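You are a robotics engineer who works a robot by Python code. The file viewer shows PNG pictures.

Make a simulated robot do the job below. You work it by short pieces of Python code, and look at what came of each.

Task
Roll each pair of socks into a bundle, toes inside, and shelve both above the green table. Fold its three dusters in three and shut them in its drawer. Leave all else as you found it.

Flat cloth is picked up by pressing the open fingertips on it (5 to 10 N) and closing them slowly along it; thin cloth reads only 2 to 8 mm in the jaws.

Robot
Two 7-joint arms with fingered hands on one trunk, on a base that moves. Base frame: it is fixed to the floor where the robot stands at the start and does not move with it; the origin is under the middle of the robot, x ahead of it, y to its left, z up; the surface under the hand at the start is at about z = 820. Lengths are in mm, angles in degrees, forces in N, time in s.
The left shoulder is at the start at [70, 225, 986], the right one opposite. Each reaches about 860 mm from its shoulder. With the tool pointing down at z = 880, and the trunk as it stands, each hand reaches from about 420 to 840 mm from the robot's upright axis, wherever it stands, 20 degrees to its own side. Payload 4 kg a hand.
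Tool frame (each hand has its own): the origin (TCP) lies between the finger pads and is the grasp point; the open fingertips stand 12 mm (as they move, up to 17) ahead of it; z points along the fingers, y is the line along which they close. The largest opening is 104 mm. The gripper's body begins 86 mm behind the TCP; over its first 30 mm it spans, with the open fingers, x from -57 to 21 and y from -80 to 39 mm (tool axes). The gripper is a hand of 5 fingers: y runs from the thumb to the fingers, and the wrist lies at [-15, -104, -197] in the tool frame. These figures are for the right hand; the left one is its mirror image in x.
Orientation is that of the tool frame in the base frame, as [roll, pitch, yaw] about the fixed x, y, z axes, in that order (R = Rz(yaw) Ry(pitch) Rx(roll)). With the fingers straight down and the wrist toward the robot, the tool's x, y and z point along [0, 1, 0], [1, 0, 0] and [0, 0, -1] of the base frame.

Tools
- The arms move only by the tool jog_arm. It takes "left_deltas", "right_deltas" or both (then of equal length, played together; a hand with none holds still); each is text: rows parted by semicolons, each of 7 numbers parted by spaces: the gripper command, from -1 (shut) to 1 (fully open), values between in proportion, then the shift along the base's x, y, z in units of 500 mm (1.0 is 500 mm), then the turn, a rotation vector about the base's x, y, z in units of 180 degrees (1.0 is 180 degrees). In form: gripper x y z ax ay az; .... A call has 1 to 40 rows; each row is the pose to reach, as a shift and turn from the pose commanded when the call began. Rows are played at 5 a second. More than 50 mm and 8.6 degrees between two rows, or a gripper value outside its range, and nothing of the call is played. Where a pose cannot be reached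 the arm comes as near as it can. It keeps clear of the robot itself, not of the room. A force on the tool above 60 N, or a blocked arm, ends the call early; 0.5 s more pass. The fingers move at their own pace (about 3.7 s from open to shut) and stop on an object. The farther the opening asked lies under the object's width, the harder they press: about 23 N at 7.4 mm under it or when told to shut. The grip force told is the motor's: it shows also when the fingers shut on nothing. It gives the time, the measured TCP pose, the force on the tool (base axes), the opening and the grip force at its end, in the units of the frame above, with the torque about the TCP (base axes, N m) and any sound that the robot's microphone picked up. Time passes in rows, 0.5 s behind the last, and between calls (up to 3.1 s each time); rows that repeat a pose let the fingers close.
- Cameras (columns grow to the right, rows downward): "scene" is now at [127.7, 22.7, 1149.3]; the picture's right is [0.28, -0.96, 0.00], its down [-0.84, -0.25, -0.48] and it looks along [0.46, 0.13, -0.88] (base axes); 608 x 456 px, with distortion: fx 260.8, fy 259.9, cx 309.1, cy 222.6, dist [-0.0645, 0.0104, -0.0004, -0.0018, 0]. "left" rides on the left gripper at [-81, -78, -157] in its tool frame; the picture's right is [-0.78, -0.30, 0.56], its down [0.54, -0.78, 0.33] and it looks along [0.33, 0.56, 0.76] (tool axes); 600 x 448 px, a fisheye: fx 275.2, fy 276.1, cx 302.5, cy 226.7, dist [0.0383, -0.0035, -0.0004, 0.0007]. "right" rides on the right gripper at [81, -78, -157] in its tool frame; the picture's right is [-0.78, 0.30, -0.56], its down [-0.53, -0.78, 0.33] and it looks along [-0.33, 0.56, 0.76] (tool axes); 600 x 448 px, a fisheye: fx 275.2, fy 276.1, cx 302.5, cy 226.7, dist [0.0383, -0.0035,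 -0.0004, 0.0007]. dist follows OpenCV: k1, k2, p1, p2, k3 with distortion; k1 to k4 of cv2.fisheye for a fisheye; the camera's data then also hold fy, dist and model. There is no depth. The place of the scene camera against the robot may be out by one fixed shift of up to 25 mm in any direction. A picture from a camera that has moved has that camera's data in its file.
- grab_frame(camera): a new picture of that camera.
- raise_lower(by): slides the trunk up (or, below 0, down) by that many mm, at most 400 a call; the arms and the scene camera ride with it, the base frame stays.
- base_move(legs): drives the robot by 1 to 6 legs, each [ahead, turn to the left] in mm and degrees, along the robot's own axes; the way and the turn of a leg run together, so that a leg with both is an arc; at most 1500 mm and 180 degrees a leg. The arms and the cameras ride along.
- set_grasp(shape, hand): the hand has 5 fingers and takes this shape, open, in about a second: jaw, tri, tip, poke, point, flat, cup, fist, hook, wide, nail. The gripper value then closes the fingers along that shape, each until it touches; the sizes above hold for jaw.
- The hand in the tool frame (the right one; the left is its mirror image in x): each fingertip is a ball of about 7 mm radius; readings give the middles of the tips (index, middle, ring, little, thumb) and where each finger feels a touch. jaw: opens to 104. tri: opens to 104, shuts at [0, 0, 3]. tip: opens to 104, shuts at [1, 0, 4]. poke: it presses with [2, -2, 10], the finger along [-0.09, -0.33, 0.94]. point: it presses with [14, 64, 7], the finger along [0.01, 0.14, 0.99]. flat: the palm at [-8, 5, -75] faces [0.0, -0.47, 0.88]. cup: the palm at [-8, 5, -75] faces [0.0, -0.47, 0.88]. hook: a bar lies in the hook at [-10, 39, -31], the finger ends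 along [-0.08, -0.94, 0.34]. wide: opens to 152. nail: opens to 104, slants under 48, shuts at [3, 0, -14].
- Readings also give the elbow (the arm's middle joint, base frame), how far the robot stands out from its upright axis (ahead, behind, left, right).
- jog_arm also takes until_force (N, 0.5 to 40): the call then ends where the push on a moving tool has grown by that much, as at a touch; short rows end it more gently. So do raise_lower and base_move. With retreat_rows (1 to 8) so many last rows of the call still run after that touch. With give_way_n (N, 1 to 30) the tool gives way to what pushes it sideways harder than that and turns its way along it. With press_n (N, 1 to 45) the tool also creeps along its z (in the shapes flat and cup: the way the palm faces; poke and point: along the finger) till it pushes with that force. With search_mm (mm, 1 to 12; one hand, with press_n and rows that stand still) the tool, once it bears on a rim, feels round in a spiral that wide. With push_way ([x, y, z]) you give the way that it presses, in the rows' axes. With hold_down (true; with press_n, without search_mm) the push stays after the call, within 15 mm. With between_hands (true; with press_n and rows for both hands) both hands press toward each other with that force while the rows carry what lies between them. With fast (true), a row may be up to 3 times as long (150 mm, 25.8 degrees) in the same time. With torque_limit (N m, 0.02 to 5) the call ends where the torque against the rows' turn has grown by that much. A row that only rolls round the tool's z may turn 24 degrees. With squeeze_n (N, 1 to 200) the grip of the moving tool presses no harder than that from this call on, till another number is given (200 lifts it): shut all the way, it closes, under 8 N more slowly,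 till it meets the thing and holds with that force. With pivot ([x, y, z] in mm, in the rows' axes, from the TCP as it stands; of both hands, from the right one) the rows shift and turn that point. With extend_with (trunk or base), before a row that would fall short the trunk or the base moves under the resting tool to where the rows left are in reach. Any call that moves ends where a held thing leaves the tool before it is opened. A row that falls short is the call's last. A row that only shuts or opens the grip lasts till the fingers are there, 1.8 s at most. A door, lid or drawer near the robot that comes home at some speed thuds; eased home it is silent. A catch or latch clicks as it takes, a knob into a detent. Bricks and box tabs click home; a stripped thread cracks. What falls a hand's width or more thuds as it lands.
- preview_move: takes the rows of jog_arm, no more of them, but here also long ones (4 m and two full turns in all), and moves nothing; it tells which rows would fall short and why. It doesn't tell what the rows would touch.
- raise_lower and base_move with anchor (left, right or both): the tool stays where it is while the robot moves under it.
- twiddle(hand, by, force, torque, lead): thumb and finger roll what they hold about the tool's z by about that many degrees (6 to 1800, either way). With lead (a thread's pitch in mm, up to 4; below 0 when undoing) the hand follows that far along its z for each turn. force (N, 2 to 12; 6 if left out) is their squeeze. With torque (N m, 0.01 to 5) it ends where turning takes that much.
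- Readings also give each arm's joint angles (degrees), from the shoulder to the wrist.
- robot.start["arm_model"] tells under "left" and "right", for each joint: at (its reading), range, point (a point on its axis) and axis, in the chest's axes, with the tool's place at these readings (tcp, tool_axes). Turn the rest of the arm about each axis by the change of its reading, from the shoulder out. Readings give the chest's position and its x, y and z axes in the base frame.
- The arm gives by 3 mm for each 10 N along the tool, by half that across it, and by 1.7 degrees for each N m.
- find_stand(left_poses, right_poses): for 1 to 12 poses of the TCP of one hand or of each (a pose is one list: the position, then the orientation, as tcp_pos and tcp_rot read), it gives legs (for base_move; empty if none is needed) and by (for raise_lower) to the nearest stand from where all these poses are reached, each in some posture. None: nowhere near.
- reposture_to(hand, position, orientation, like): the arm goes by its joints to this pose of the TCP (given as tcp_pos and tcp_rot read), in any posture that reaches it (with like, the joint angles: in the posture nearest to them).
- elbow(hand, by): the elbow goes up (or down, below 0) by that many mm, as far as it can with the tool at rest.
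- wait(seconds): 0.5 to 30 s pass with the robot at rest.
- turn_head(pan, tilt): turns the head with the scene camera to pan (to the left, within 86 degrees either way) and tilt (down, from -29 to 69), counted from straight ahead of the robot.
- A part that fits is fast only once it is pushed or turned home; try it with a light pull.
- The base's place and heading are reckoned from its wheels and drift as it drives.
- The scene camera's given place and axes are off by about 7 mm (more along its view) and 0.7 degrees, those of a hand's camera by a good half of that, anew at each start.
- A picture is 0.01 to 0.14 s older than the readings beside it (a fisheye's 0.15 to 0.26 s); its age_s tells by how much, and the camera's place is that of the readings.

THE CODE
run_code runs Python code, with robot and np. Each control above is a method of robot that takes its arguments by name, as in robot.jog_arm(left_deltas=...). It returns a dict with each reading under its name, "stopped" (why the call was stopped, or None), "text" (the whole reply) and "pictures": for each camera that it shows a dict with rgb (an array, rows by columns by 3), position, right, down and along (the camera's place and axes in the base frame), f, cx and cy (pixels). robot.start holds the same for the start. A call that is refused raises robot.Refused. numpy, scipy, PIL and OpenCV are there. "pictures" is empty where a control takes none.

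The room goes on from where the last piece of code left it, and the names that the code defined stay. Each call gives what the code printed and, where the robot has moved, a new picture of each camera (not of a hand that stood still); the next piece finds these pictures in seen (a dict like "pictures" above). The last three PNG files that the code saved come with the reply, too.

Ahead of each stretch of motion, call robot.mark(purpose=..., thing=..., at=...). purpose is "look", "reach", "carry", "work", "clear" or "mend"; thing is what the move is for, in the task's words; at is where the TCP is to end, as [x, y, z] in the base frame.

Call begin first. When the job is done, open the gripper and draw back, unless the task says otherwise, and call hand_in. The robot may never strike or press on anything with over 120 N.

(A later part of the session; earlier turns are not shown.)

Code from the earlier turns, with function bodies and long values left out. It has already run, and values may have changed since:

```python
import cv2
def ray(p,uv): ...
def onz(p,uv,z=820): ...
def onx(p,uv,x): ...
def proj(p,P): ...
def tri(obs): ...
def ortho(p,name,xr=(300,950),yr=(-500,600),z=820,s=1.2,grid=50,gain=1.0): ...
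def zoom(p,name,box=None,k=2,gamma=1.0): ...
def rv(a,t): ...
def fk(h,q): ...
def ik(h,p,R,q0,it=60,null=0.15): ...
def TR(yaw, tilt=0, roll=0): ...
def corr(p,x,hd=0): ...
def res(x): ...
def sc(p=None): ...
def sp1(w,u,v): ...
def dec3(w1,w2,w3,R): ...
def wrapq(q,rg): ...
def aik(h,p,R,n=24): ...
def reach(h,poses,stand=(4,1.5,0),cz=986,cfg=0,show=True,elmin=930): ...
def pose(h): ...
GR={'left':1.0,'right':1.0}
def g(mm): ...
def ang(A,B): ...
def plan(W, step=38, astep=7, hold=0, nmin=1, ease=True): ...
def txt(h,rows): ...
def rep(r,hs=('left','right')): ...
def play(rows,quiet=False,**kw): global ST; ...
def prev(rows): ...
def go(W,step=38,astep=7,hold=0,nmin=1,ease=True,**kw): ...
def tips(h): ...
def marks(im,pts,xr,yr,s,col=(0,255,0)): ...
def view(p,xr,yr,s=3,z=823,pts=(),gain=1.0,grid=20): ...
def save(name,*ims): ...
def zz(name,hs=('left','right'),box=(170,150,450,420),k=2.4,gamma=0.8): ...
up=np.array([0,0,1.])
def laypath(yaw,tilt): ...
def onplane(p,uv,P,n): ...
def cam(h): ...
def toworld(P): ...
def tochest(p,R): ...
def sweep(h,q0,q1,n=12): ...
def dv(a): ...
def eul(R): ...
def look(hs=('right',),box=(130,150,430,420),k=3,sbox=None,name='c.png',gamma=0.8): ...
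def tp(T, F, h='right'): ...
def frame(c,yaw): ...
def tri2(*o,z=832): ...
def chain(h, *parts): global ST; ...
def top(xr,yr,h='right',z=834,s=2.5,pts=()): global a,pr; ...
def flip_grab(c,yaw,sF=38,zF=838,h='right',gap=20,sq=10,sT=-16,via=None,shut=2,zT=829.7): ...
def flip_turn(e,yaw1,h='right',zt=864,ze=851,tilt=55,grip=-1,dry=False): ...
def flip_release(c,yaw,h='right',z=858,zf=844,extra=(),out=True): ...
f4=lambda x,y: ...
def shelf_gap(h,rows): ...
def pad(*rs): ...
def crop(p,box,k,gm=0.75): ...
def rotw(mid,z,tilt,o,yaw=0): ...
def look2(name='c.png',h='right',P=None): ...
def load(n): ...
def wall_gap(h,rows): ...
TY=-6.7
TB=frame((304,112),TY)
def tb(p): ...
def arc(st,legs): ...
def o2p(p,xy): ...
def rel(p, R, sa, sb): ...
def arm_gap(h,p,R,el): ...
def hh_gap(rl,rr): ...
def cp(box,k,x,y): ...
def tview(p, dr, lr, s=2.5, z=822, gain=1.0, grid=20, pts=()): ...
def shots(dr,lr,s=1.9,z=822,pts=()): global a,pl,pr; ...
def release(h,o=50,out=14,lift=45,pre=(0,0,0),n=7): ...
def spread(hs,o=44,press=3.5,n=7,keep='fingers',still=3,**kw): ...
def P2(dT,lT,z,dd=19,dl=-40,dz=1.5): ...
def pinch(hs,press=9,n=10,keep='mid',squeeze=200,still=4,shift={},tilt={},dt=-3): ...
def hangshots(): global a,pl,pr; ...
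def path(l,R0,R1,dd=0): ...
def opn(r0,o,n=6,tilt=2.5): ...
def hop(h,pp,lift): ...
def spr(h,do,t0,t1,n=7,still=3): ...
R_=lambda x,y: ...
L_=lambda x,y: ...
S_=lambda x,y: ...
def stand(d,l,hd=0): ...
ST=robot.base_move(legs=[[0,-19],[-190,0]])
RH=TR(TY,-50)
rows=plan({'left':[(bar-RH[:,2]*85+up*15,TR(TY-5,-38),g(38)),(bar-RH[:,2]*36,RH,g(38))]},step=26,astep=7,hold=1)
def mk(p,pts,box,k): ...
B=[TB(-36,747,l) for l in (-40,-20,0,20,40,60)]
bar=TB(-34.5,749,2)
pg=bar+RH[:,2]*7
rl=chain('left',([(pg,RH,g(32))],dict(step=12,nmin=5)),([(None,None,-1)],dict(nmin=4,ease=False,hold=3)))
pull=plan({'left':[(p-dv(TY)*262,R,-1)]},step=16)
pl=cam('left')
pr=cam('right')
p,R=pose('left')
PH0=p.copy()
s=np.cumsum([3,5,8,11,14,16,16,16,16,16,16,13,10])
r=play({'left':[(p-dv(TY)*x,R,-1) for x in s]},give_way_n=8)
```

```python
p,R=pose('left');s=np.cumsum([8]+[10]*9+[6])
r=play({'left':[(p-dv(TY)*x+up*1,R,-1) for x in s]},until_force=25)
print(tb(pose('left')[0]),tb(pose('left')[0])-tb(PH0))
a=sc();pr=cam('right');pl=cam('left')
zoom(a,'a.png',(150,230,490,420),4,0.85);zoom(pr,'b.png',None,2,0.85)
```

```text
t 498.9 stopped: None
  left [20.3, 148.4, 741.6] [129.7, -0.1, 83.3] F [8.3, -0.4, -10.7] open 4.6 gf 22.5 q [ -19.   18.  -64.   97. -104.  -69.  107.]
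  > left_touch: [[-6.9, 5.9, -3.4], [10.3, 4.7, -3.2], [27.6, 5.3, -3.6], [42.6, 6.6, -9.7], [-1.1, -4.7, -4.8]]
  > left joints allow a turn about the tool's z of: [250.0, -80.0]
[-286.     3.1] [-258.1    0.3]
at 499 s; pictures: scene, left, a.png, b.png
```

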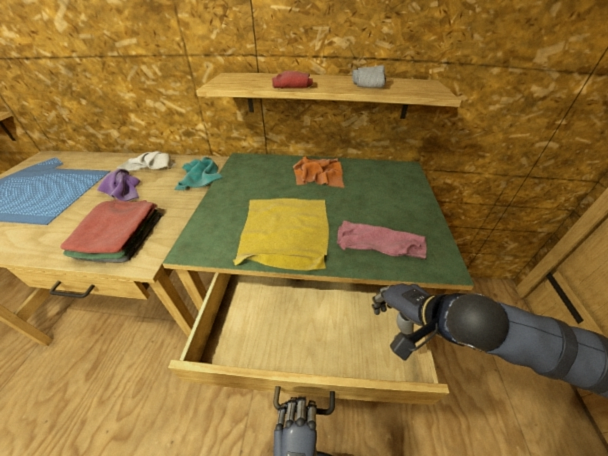

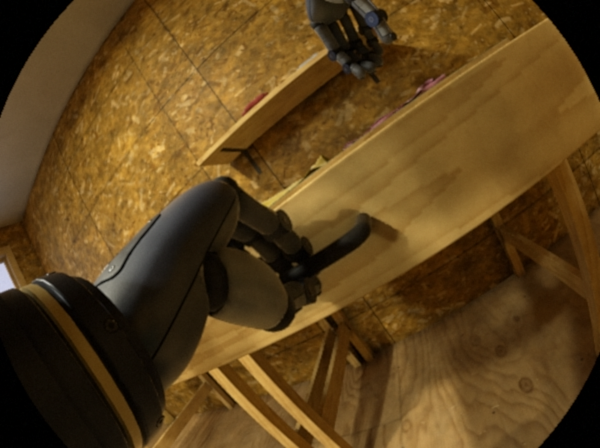

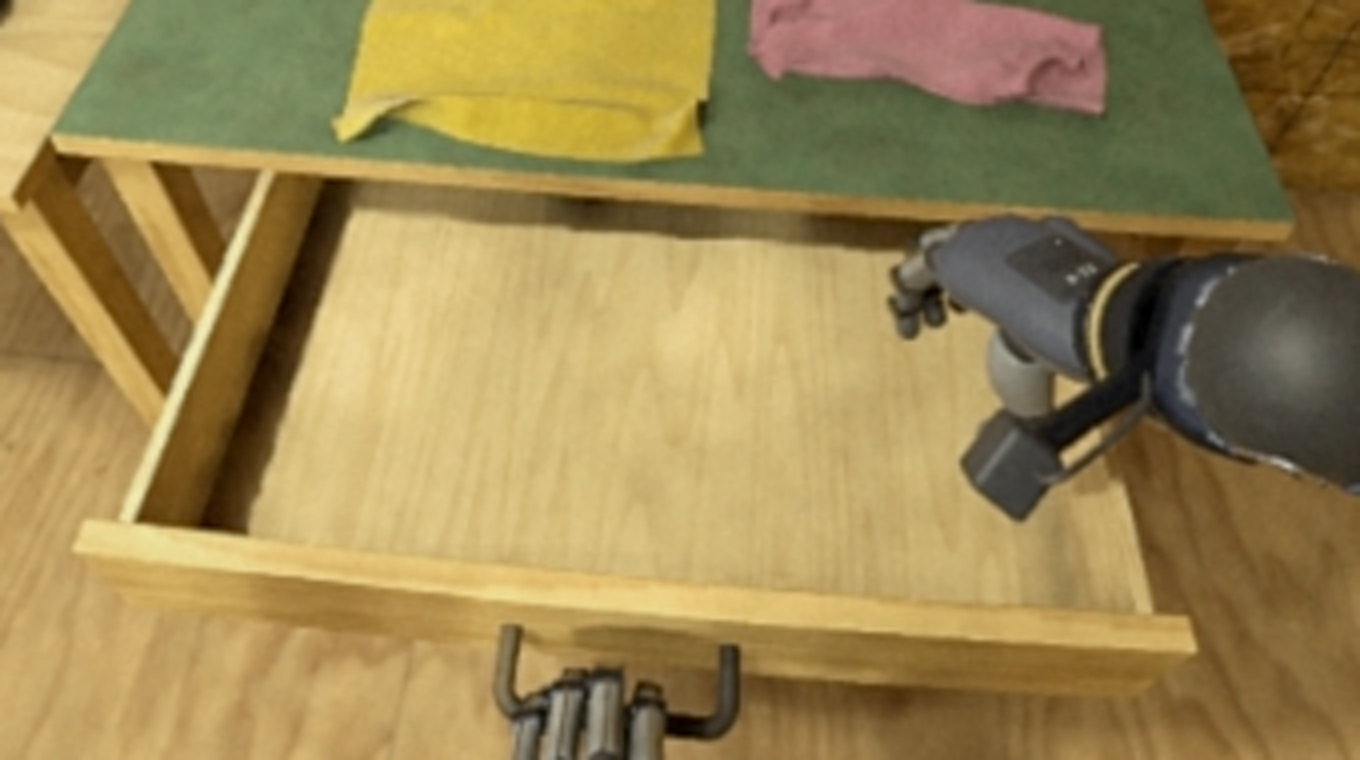

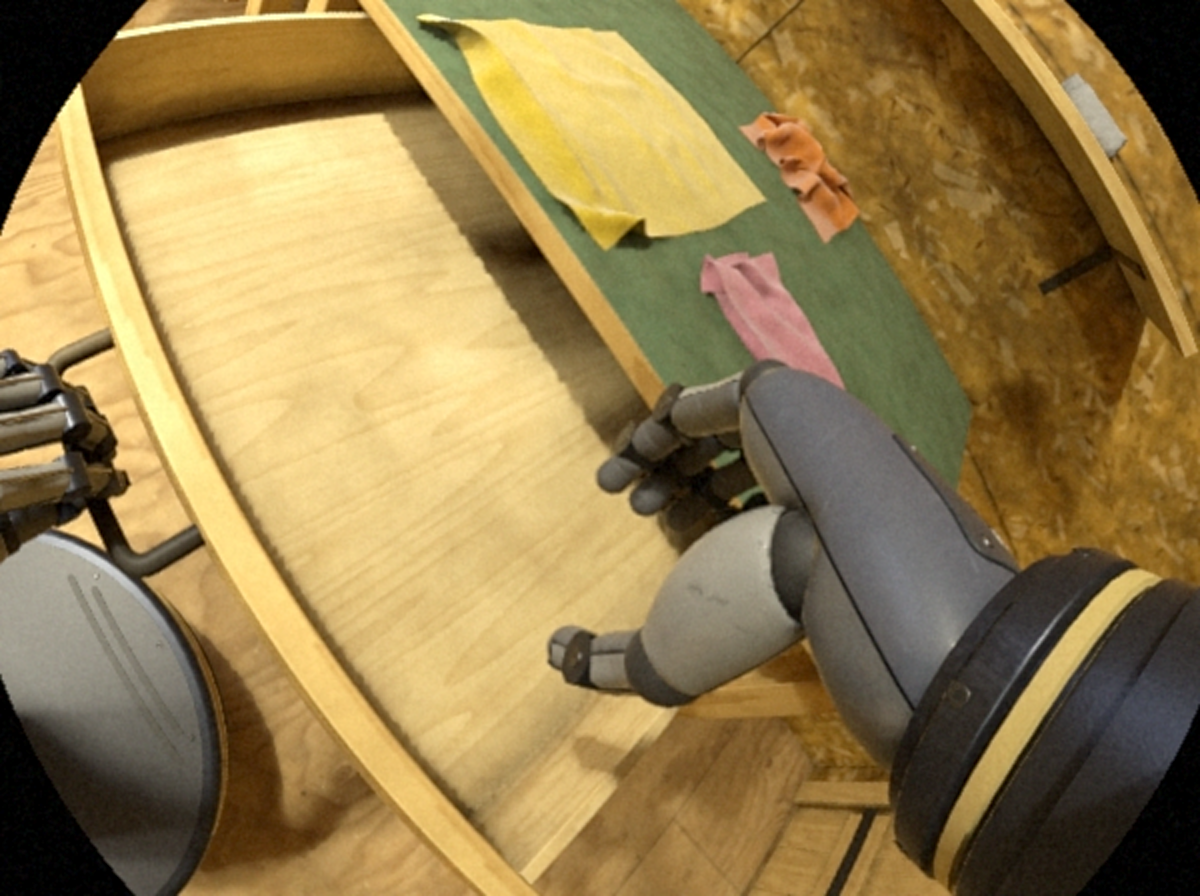

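```python
S_=lambda x,y:(a,cp((150,230),4,x,y));R_=lambda x,y:(pr,cp((0,0),2,x,y))
for nm,o in [('left wall top inner @table',[S_(276,171),R_(366,18)]),('right wall top inner @front',[S_(1138,613),R_(521,872)]),('right wall top outer @front',[S_(1153,614),R_(531,884)])]:
    X,e=tri(o);print(nm,tb(X),X[2].round(),e)
for z in (775,785,793):
    print(z,'scene L',[tb(onz(a,cp((150,230),4,*q),z)[0]) for q in [(276,171),(136,521)]],'scene R',tb(onz(a,cp((150,230),4,1138,613),z)[0]),'rcam R',[tb(onz(pr,cp((0,0),2,*q),z)[0]) for q in [(521,872),(660,712)]],'rcam L',[tb(onz(pr,cp((0,0),2,*q),z)[0]) for q in [(366,18),(200,24)]])
for z in (695,700,705,710):
    print(z,'floor: scene L',[tb(onz(a,cp((150,230),4,*q),z)[0]) for q in [(323,180),(200,527)]],'rcam L',[tb(onz(pr,cp((0,0),2,*q),z)[0]) for q in [(420,92),(100,141)]],'rcam R',[tb(onz(pr,cp((0,0),2,*q),z)[0]) for q in [(472,815),(600,700)]])
print('front inner top',[tb(onz(pr,cp((0,0),2,*q),793)[0]) for q in [(97,150),(220,470),(470,825)]],'outer',[tb(onz(pr,cp((0,0),2,*q),793)[0]) for q in [(112,335),(203,535)]])
print('table edge',[tb(onz(pr,cp((0,0),2,*q),820.5)[0]) for q in [(385,2),(560,240),(665,385)]])
save('a.png',crop(pr,(200,60,330,240),5),tview(a,(-300,360),(-340,340),1.3,z=821,grid=40))
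```

```text
left wall top inner @table [  9.8 283.3] 789.0 [0.8, 0.8]
right wall top inner @front [-227.8 -268.4] 776.0 [1.5, 1.5]
right wall top outer @front [-229.2 -274.5] 781.0 [1.5, 1.5]
775 scene L [array([ 20.4, 289.8]), array([-226.5,  289.8])] scene R [-228.5 -267.7] rcam R [array([-226.6, -270.5]), array([-107.1, -270.2])] rcam L [array([ 23.9, 305.9]), array([-126.1,  311.6])]
785 scene L [array([ 13.5, 285.1]), array([-229.5,  285. ])] scene R [-231.5 -263.5] rcam R [array([-227.8, -264.7]), array([-112.9, -264.3])] rcam L [array([ 12.9, 289.3]), array([-131.2,  294.8])]
793 scene L [array([  7.9, 281.2]), array([-231.9,  281.2])] scene R [-233.9 -260.1] rcam R [array([-228.8, -260. ]), array([-117.6, -259.6])] rcam L [array([  4.2, 276.1]), array([-135.3,  281.4])]
695 floor: scene L [array([ 71.1, 286.4]), array([-201.6,  285.4])] rcam L [array([109.3, 287.2]), array([-210.9,  291.1])] rcam R [array([-213.9, -264.7]), array([ -93.7, -272.6])]
700 floor: scene L [array([ 67.7, 284.3]), array([-203.1,  283.3])] rcam L [array([103.8, 281.1]), array([-211.6,  285. ])] rcam R [array([-214.5, -262.5]), array([ -96.1, -270.4])]
705 floor: scene L [array([ 64.2, 282.3]), array([-204.6,  281.2])] rcam L [array([ 98.4, 275.1]), array([-212.3,  278.9])] rcam R [array([-215.2, -260.4]), array([ -98.6, -268.1])]
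710 floor: scene L [array([ 60.8, 280.2]), array([-206.1,  279.2])] rcam L [array([ 92.9, 269.1]), array([-213. ,  272.9])] rcam R [array([-215.8, -258.2]), array([-101. , -265.8])]
front inner top [array([-227.6,  164.6]), array([-229. ,  -41.2]), array([-230.3, -225.3])] outer [array([-248.5,   40.8]), array([-248.6,  -61.9])]
table edge [array([  2.8, 256.6]), array([-3. , -5.7]), array([   0.1, -116.2])]
at 499 s; pictures: a.png
```

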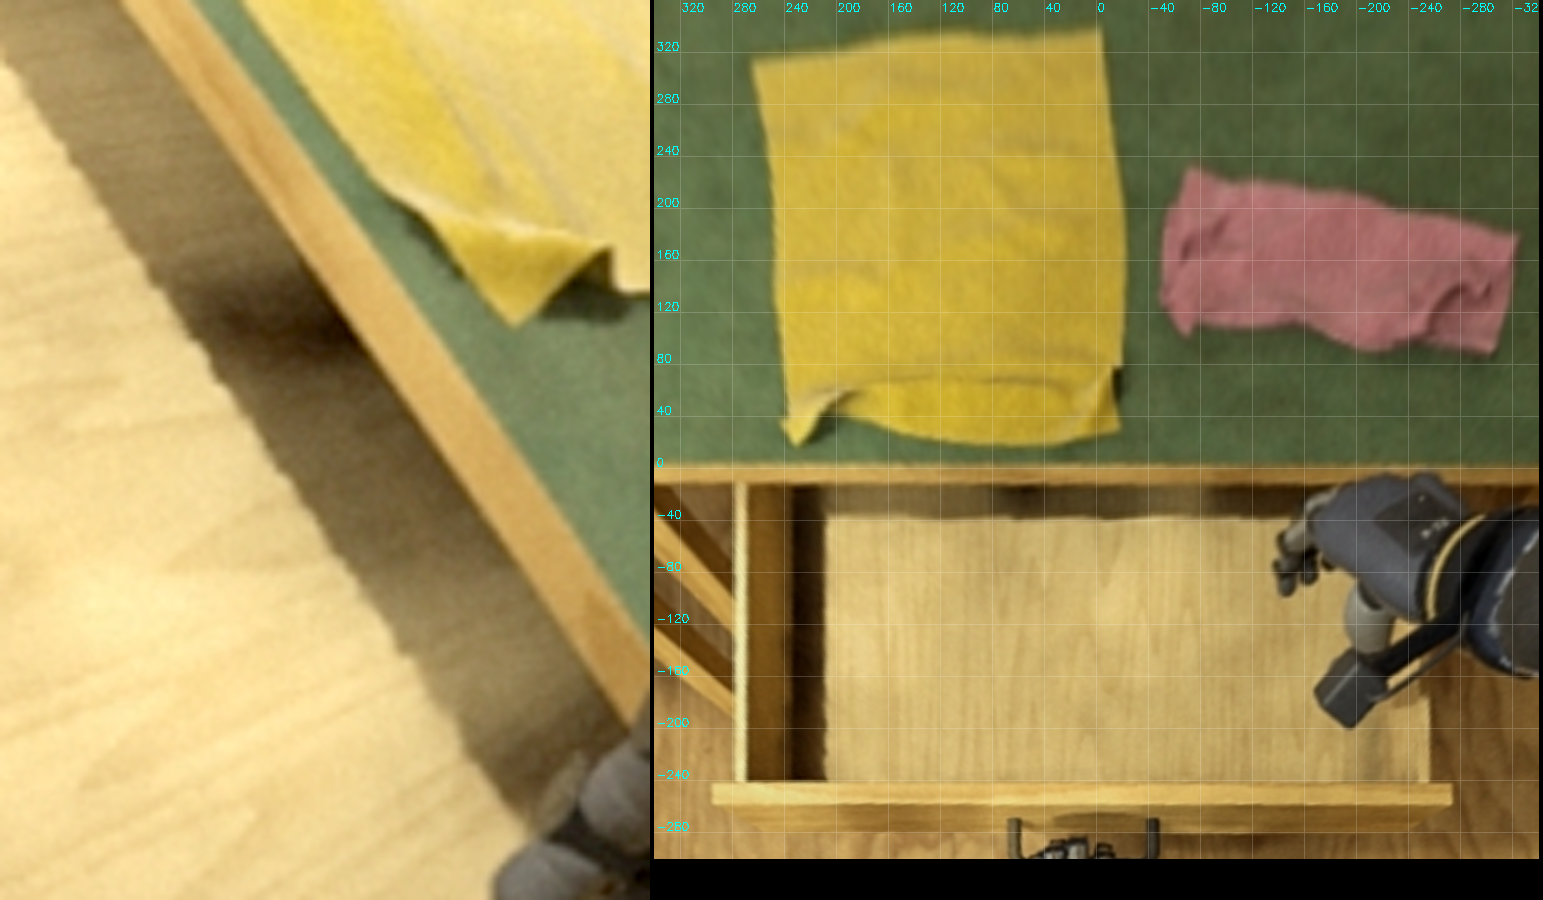

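```python
st0=np.array(ST['robot x, y, heading']);legs=[[120,0]];st1=arc(st0,legs)
YL,YR=TY+1,TY+9
PL=TB(217,875,233);PR=TB(238,875,1)
reach('left',[(PL-up*42,TR(YL))],st1,1200);reach('right',[(PR-up*42,TR(YR))],st1,1200)
HL=rel(PL,TR(YL,-1),st0,st1);HR=rel(PR,TR(YR,-1),st0,st1)
p,R=pose('left')
rl=chain('left',([(p,R,g(36))],dict(nmin=5,ease=False)),([(p-dv(TY)*17+up*8,R,g(38)),(p-dv(TY)*14+up*55,TR(TY,-44),g(42)),(TB(-230,865,70),TR(TY,-28),g(52)),(TB(-70,895,180),TR(YL,-10),g(64)),(HL[0],HL[1],g(68))],dict(step=32,astep=6)))
pr0=pose('right')
rr=[pr0+(GR['right'],)]*12+chain('right',([(TB(-20,890,-80),TR(TY+25,-2),g(60)),(HR[0],HR[1],g(68))],dict(step=30,astep=6,nmin=len(rl)-12)))
rl,rr=pad(rl,rr);rows={'left':rl,'right':rr};pv=prev(rows);print(hh_gap(rl,rr),hh_gap(rl[-1:],rr[-1:]))
```

```text
left [547. 318. 833.] d 540 q [ 61.  38. -72.  73.  45. -53.  42.] margin 61 elbow [ 193.  520. 1076.]
right [540.  85. 833.] d 602 q [ 72.   2. -89.  47.  48. -51.  51.] margin 25 elbow [ 193. -115. 1098.]
24 rows: left hand would fall short: row 12, 13, 14, 15, 16, 17, 18, 19, 20, 21, 22, 23, 24 (row 12: the arm would meet the robot's body; short by 32.0 mm and 4.0 degrees; another posture of the arm reaches the last pose; with extend_with the robot looks for a place from which the rows are in reach)
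left fingertips at the last pose, as now bent (base frame): [[426.0, 326.0, 876.0], [427.0, 343.0, 877.0], [431.0, 359.0, 879.0], [435.0, 373.0, 891.0], [414.0, 332.0, 878.0]]
right fingertips at the last pose, as now bent (base frame): [[453.0, 107.0, 873.0], [453.0, 90.0, 873.0], [455.0, 74.0, 876.0], [457.0, 59.0, 889.0], [386.0, 98.0, 872.0]]
31 31
at 499 s; pictures: scene
```

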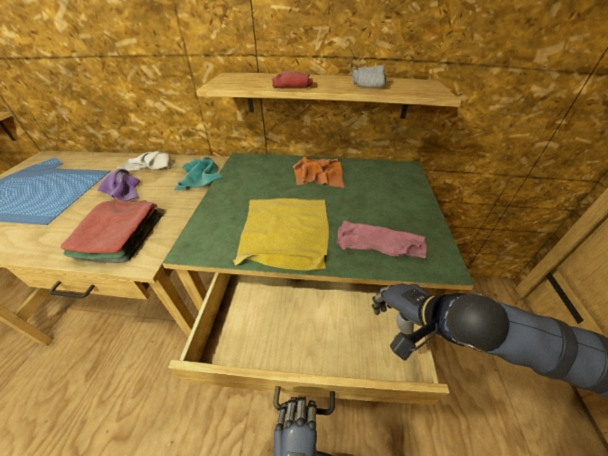

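```python
a=sc();pl=cam('left');pr=cam('right')
zoom(a,'a.png',None,2,0.85)
save('b.png',tview(a,(-320,660),(-440,440),1.1,822,grid=50))
save('c.png',crop(pl,(0,0,600,448),1.4),crop(pr,(0,0,600,448),1.4))
```

```text
at 499 s; pictures: a.png, b.png, c.png
```

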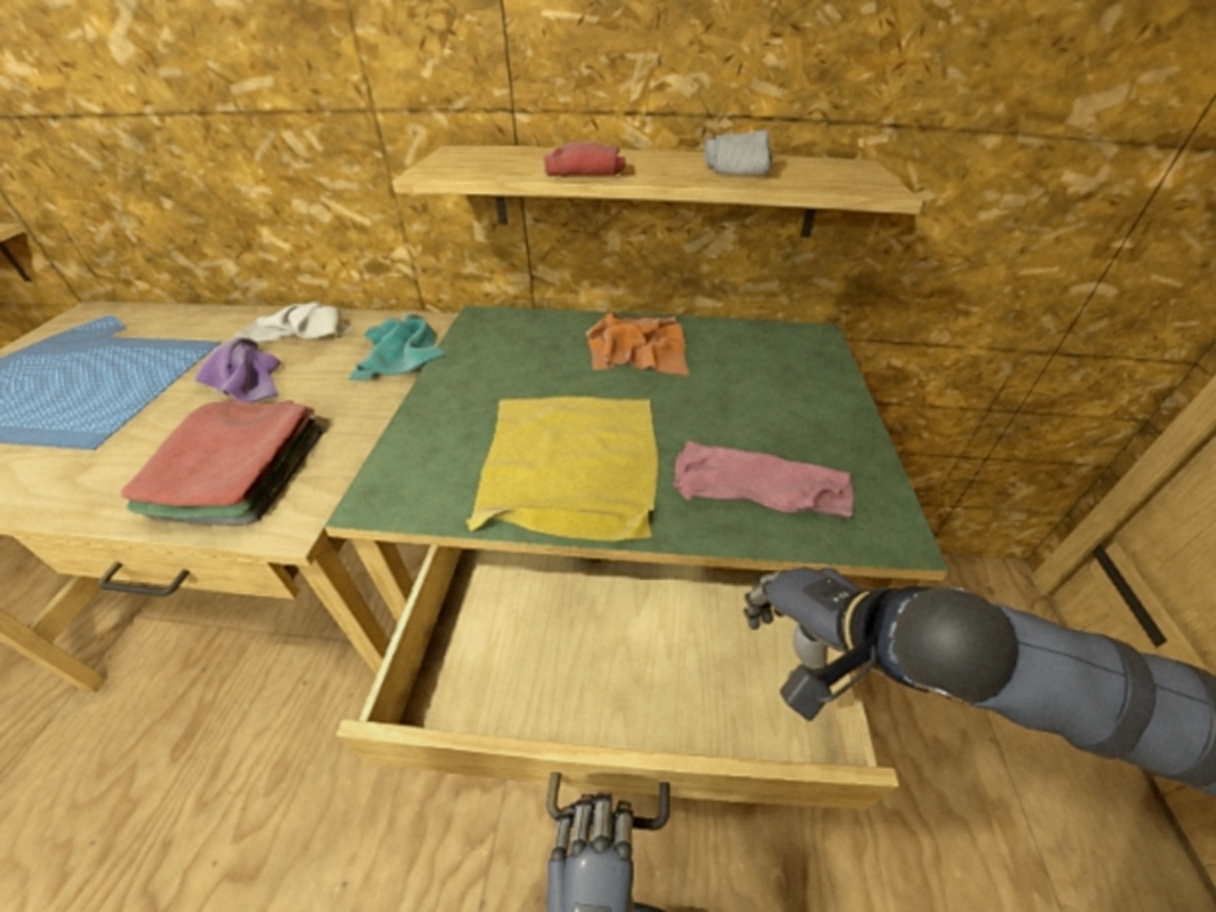

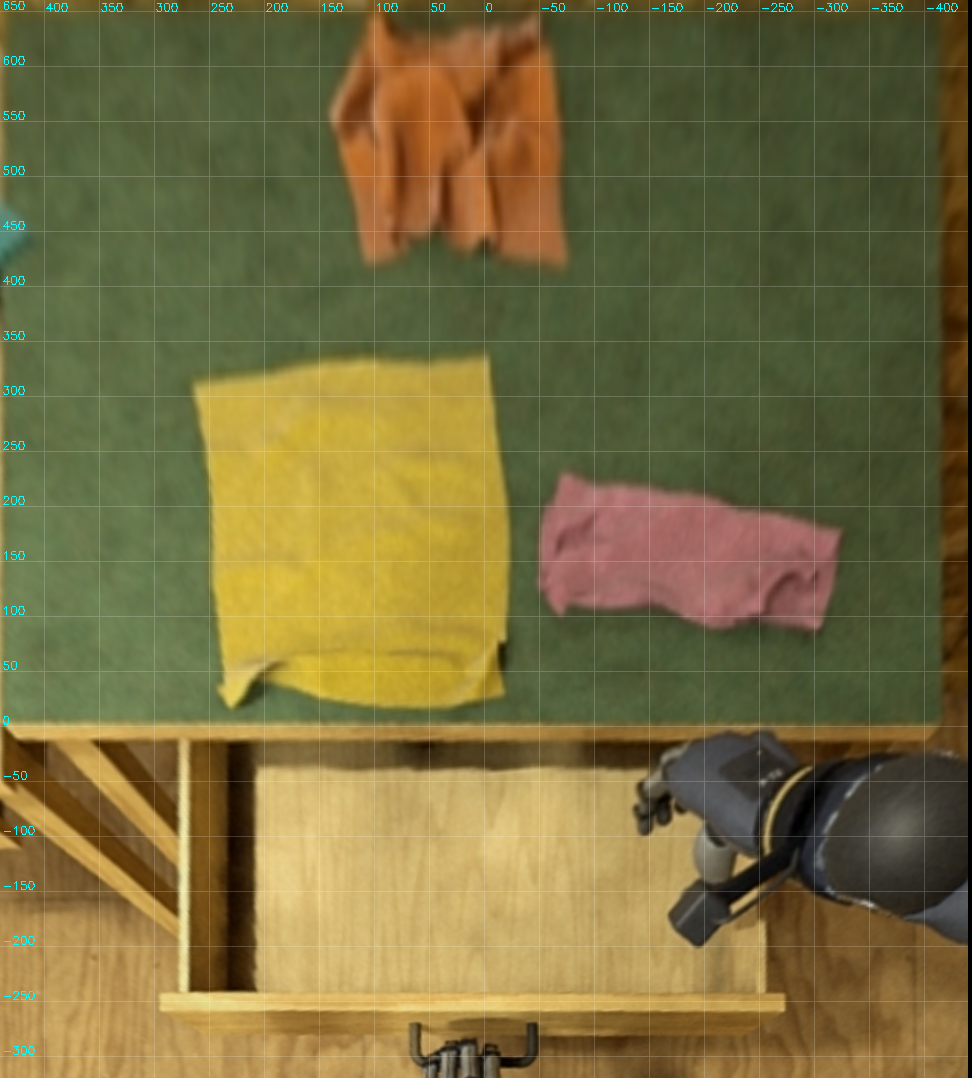

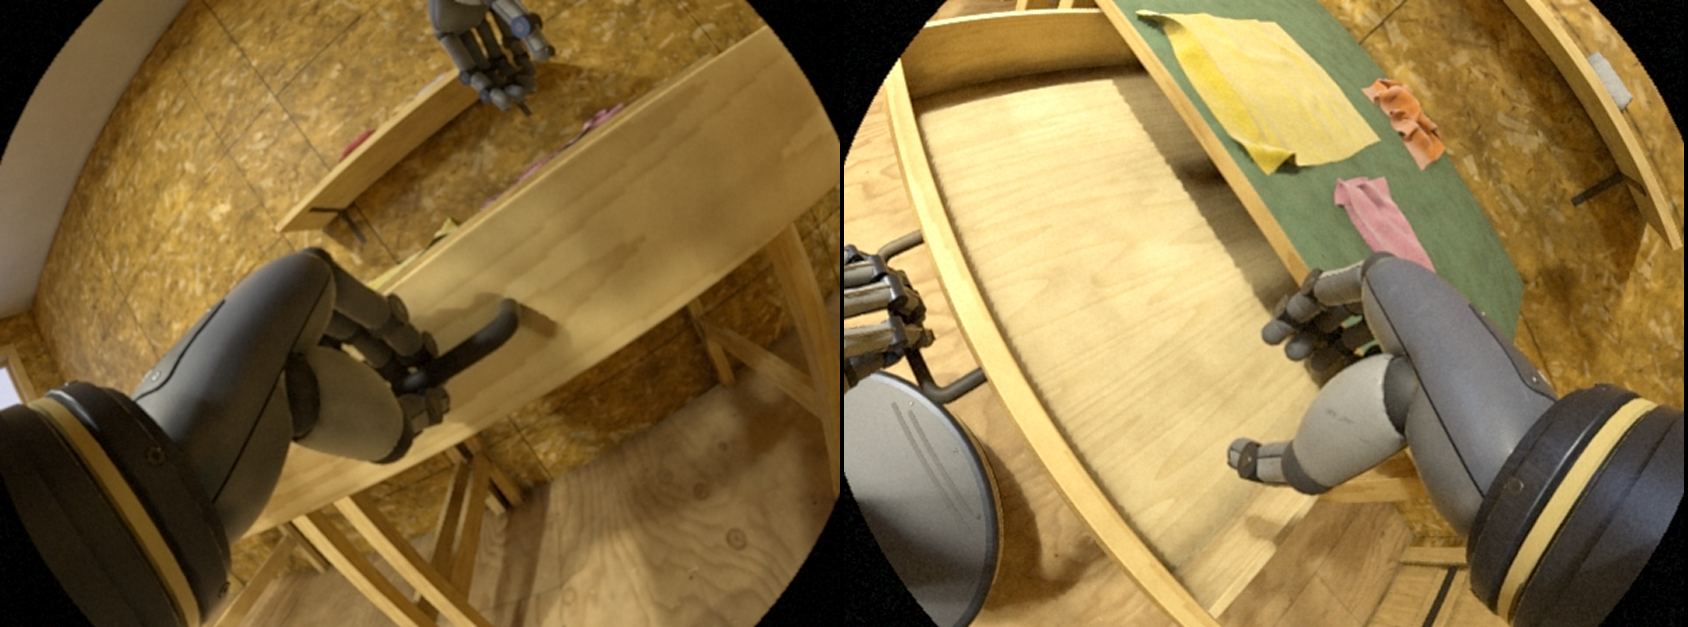

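```python
for n in ['HL','HR']:
    v=globals()[n];print(n,tb(v[0]),v[0].round(1),np.round(eul(v[1]),1),v[2:] )
st0=np.array(ST['robot x, y, heading']);st1=arc(st0,[[120,0]])
PL=(TB(217,833,233),TR(TY+1,-1.5));PR=(TB(238,833,1),TR(TY+9,-1.5))
for cz in (1200,1150,1100,1050,1000):
    print(cz,reach('left',[PL,(PL[0]+up*60,PL[1])],st1,cz,show=False,elmin=880),reach('right',[PR,(PR[0]+up*60,PR[1])],st1,cz,show=False,elmin=880))
p,R=pose('left')
rl=chain('left',([(p-dv(TY)*3,R,g(36))],dict(nmin=5,ease=False)),
   ([(p-dv(TY)*18+up*6,R,g(36)),(TB(-303,790,20),TR(TY,-50),g(40)),(TB(-262,838,60),TR(TY,-46),g(48)),(TB(-150,868,130),TR(TY,-32),g(60)),(HL[0],HL[1],g(68))],dict(step=34)))
rr=chain('right',([(HR[0],HR[1],g(68))],dict(step=30)))
rr=[(pose('right')[0],pose('right')[1],GR['right'])]*(len(rl)-len(rr))+rr
print(hh_gap(rl,rr));prev({'left':rl,'right':rr})
```

```text
HL [ 97. 233.] [427.5 332.1 875. ] [179.    0.   84.3] ()
HR [118.   1.] [421.3  99.2 875. ] [179.    0.   92.3] ()
1200 [62, 58] [26, 28]
1150 [59, 55] [28, 30]
1100 [55, 52] [29, 30]
1050 [52, 49] [30, 30]
1000 [50, 47] [30, 29]
31
23 rows: every row is in reach
left fingertips at the last pose, as now bent (base frame): [[426.0, 326.0, 876.0], [427.0, 343.0, 877.0], [431.0, 359.0, 879.0], [435.0, 373.0, 891.0], [414.0, 332.0, 878.0]]
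right fingertips at the last pose, as now bent (base frame): [[453.0, 107.0, 873.0], [453.0, 90.0, 873.0], [455.0, 74.0, 876.0], [457.0, 59.0, 889.0], [386.0, 98.0, 872.0]]
at 499 s; pictures: scene
```

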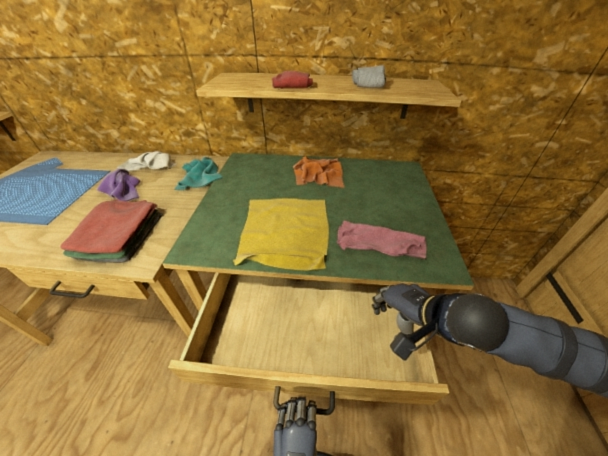

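```python
p,R=pose('left')
rl=chain('left',([(p-dv(TY)*3,R,g(36))],dict(nmin=5,ease=False)),
   ([(p-dv(TY)*18+up*6,R,g(36)),(TB(-303,792,18),TR(TY,-50),g(40)),(TB(-262,843,60),TR(TY,-46),g(48)),(TB(-150,882,130),TR(TY,-31),g(60)),(HL[0]+up*5,HL[1],g(68))],dict(step=36)))
rr=chain('right',([(HR[0]+up*5,HR[1],g(68))],dict(step=24)))
rr=[(pose('right')[0],pose('right')[1],GR['right'])]*(len(rl)-len(rr))+rr
print(hh_gap(rl,rr));r=prev({'left':rl,'right':rr})
if 'every row' in r['text']:
    robot.mark(purpose='reach',thing='yellow duster',at=TB(217,833,233).tolist())
    r=play({'left':rl,'right':rr})
    if not r['stopped']:
        ST=robot.base_move(legs=[[120,0]]);rep(ST);print(ST['robot x, y, heading'],ST['chest position'])
        print(tb(pose('left')[0]),tb(pose('right')[0]))
        shots((-20,360),(-60,300),1.7,822,pts=[TB(217,822,233),TB(238,822,1)])
```

```text
31
22 rows: every row is in reach
left fingertips at the last pose, as now bent (base frame): [[426.0, 326.0, 881.0], [427.0, 343.0, 882.0], [431.0, 359.0, 884.0], [435.0, 373.0, 896.0], [414.0, 332.0, 883.0]]
right fingertips at the last pose, as now bent (base frame): [[453.0, 107.0, 878.0], [453.0, 90.0, 878.0], [455.0, 74.0, 881.0], [457.0, 59.0, 894.0], [386.0, 98.0, 877.0]]
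t 505.8 stopped: None
  left [421.2, 331.8, 884.0] [179.3, -0.2, 84.3] F [1.0, 1.8, -0.3] open 68.4 gf 0.0 q [ 44.  30. -33.  82.  29. -73.  26.]
  right [419.7, 99.3, 881.2] [178.8, 0.1, 92.3] F [-1.6, -1.0, -0.2] open 67.6 gf 0.0 q [ 66.   4. -70.  58.  34. -63.  46.]
  > left joints allow a turn about the tool's z of: [90.0, -110.0]
  > right joints allow a turn about the tool's z of: [50.0, -60.0]
t 507.4 stopped: None
  left [538.7, 317.1, 882.4] [179.2, -0.2, 84.3] F [-1.0, 0.4, -1.4] open 68.4 gf 0.1 q [ 43.  30. -33.  82.  29. -73.  26.]
  right [537.9, 84.4, 879.7] [178.8, 0.0, 92.2] F [-0.3, -0.7, -0.2] open 67.6 gf 0.0 q [ 66.   4. -70.  58.  34. -63.  46.]
[-158.0, 144.7, -6.7] [-156.5, 143.8, 1201.7]
[209.2 231.1] [235.5  -0.1]
at 507 s; pictures: scene, right, left, a.png, b.png, c.png
```

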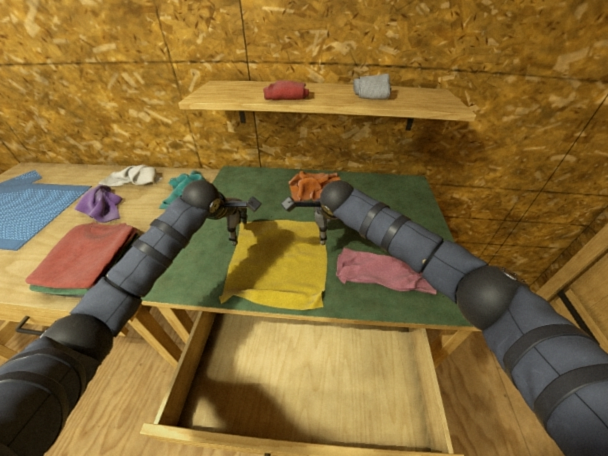

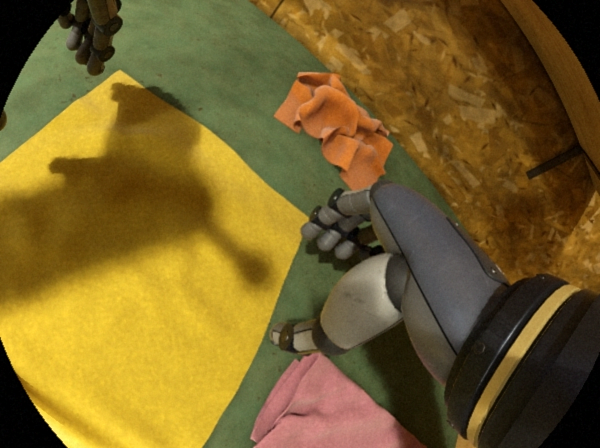

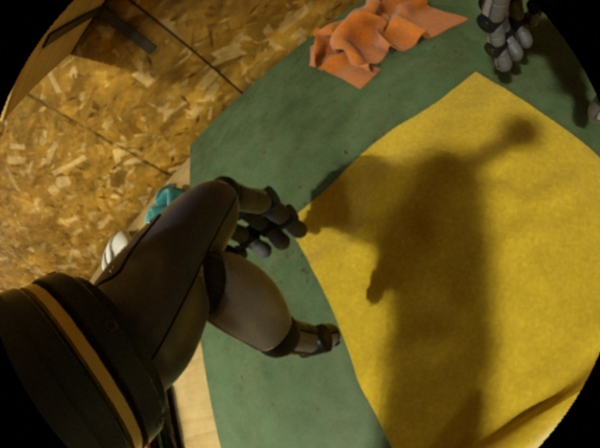

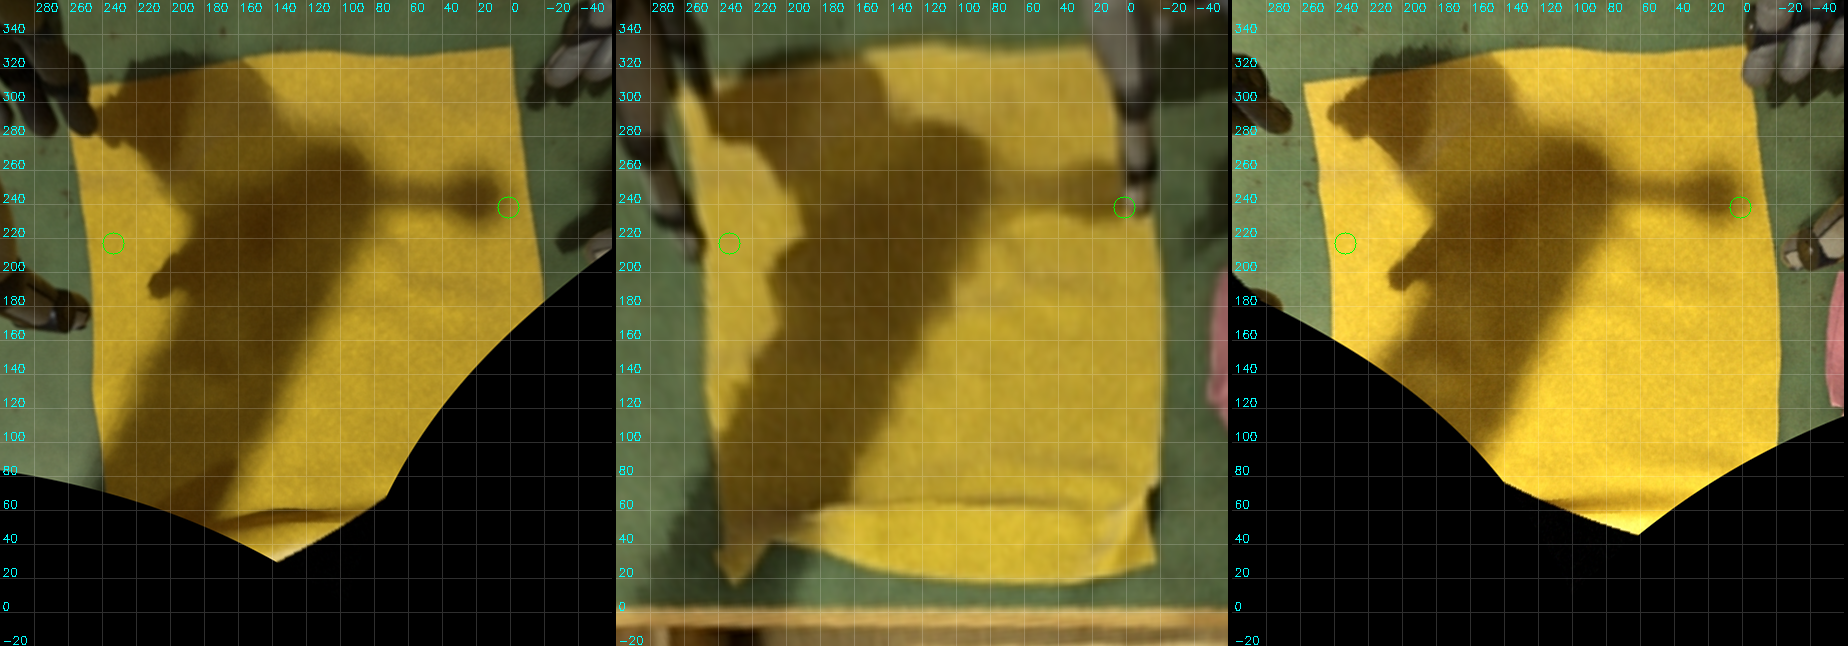

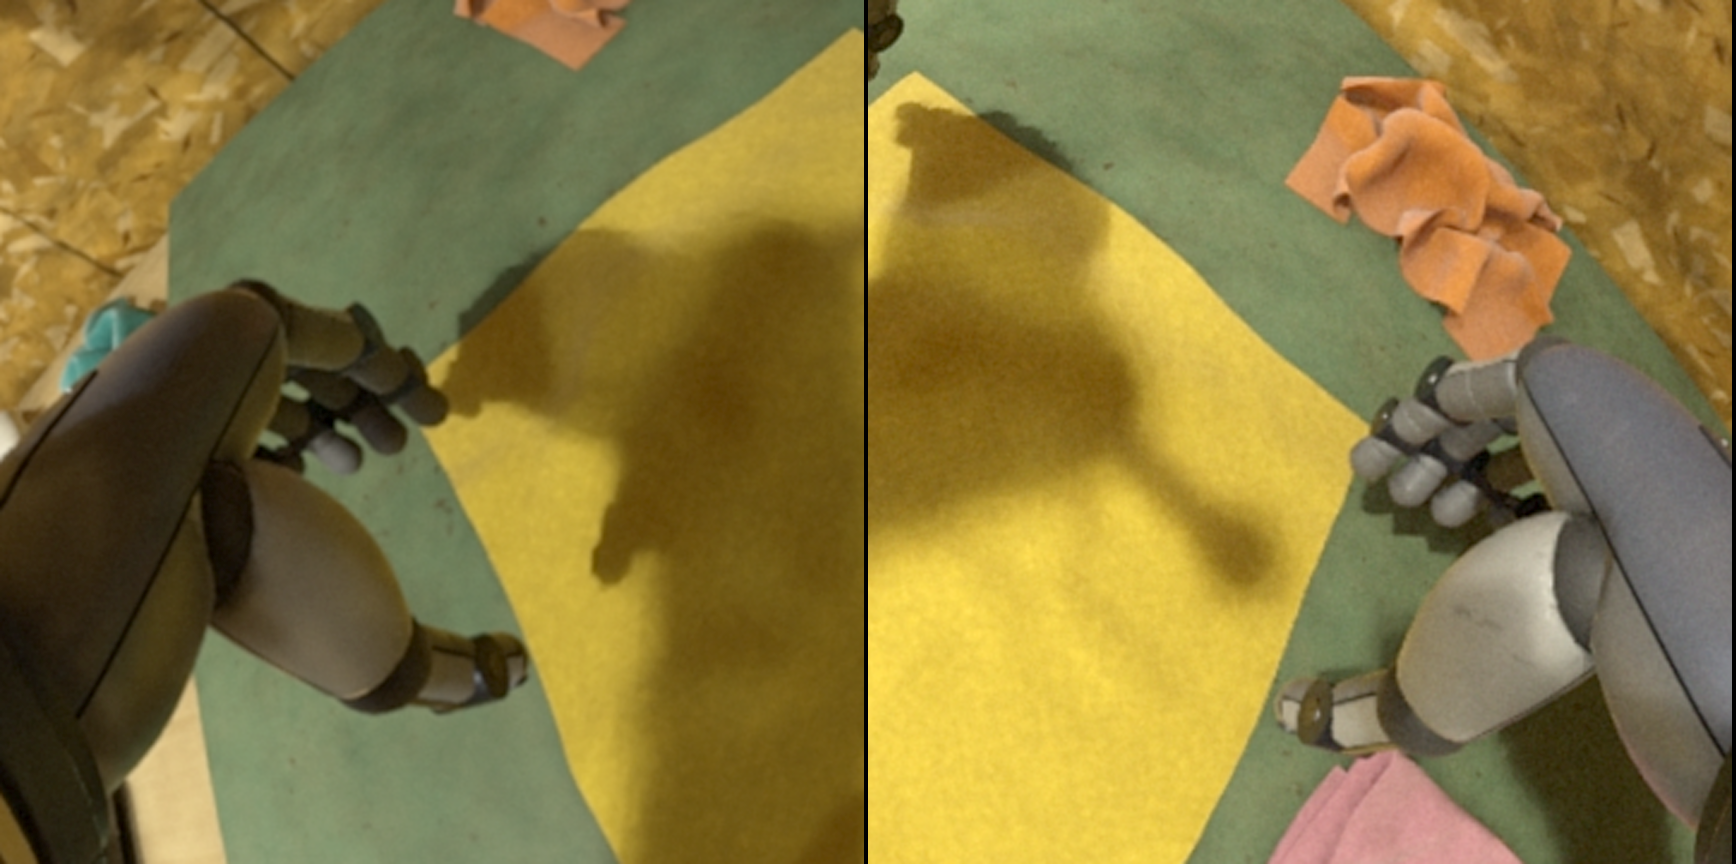

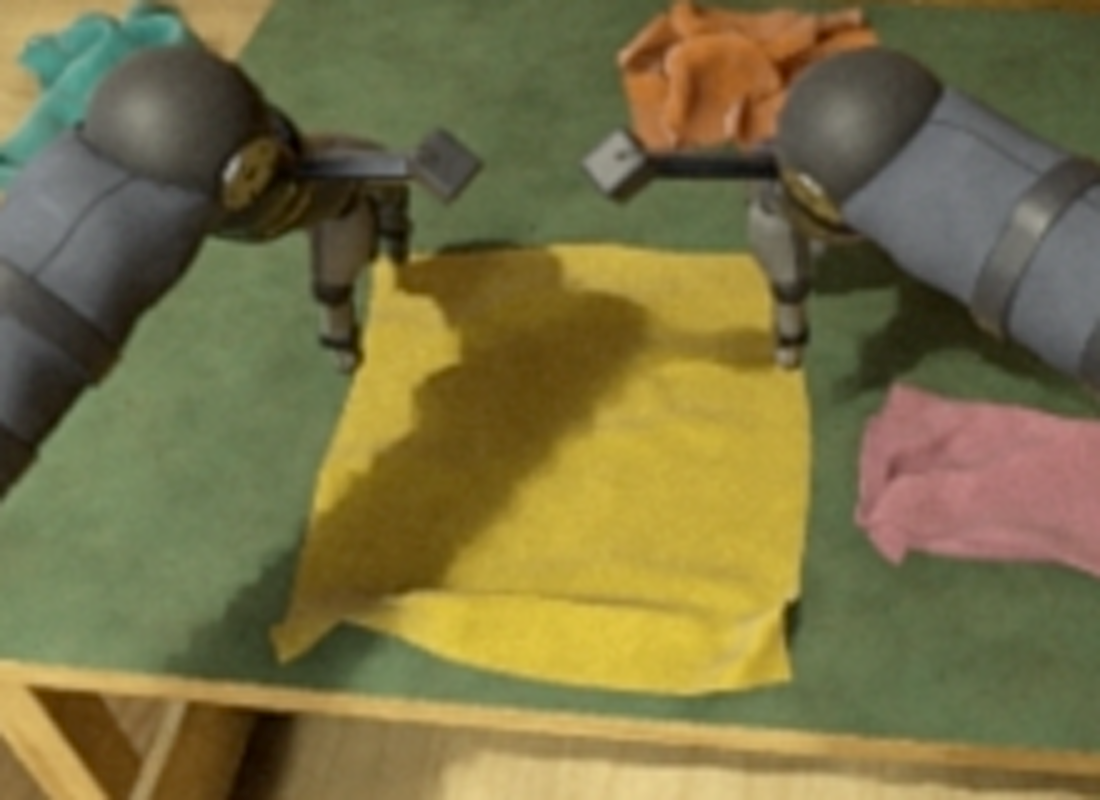

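```python
PL=(TB(216,836,231),TR(TY+1,-1.2),g(68));PR=(TB(236,836,2),TR(TY+9,-1.2),g(68))
W=plan({'left':[(PL[0]+up*14,PL[1],PL[2]),PL],'right':[(PR[0]+up*14,PR[1],PR[2]),PR]},step=12)
print(hh_gap(W['left'],W['right']))
robot.mark(purpose='reach',thing='yellow duster',at=PL[0].tolist())
r=play(W)
for h in ('left','right'): print(h,tb(pose(h)[0]),tips(h)[[0,1,4],2].round(1))
if not r['stopped']:
    robot.mark(purpose='work',thing='yellow duster',at=(PL[0]-up*4).tolist())
    r=pinch(['left','right'],press=9,n=11)
    shots((-20,360),(-60,300),1.7,822)
```

```text
28
t 509.1 stopped: None
  left [544.3, 316.5, 836.6] [178.8, -0.3, 84.3] F [0.6, 3.1, -0.1] open 68.4 gf 0.0 q [ 41.  28. -34.  76.  26. -66.  25.]
  right [536.9, 86.6, 837.0] [178.7, 0.0, 92.2] F [0.5, -0.8, 2.1] open 67.6 gf 0.1 q [ 63.   2. -71.  53.  32. -58.  46.]
  > left joints allow a turn about the tool's z of: [80.0, -100.0]
  > right joints allow a turn about the tool's z of: [40.0, -50.0]
left [214.8 231.1] [833.  833.1 832.4]
right [234.3   1.9] [833.3 833.6 833.4]
{'left': (array([828.9, 828.9, 828.4]), 8.6), 'right': (array([829.1, 829.4, 828.7]), 6.7)}
t 513.8 stopped: None
  left [545.3, 315.9, 830.1] [174.7, 0.2, 84.3] F [-2.0, 2.9, 12.8] open 11.0 gf 23.1 q [ 38.  28. -33.  77.  24. -60.  26.]
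  right [537.2, 87.9, 830.8] [175.0, -0.1, 92.6] F [0.0, 0.8, 9.9] open 9.1 gf 23.0 q [ 61.   3. -71.  54.  27. -55.  49.]
  > left_mean force: [-0.7, 2.08, 8.23]
  > right_mean force: [0.16, -0.23, 8.71]
  > left joints allow a turn about the tool's z of: [80.0, -100.0]
  > right joints allow a turn about the tool's z of: [50.0, -60.0]
at 514 s; pictures: scene, right, left, a.png, b.png, c.png
```

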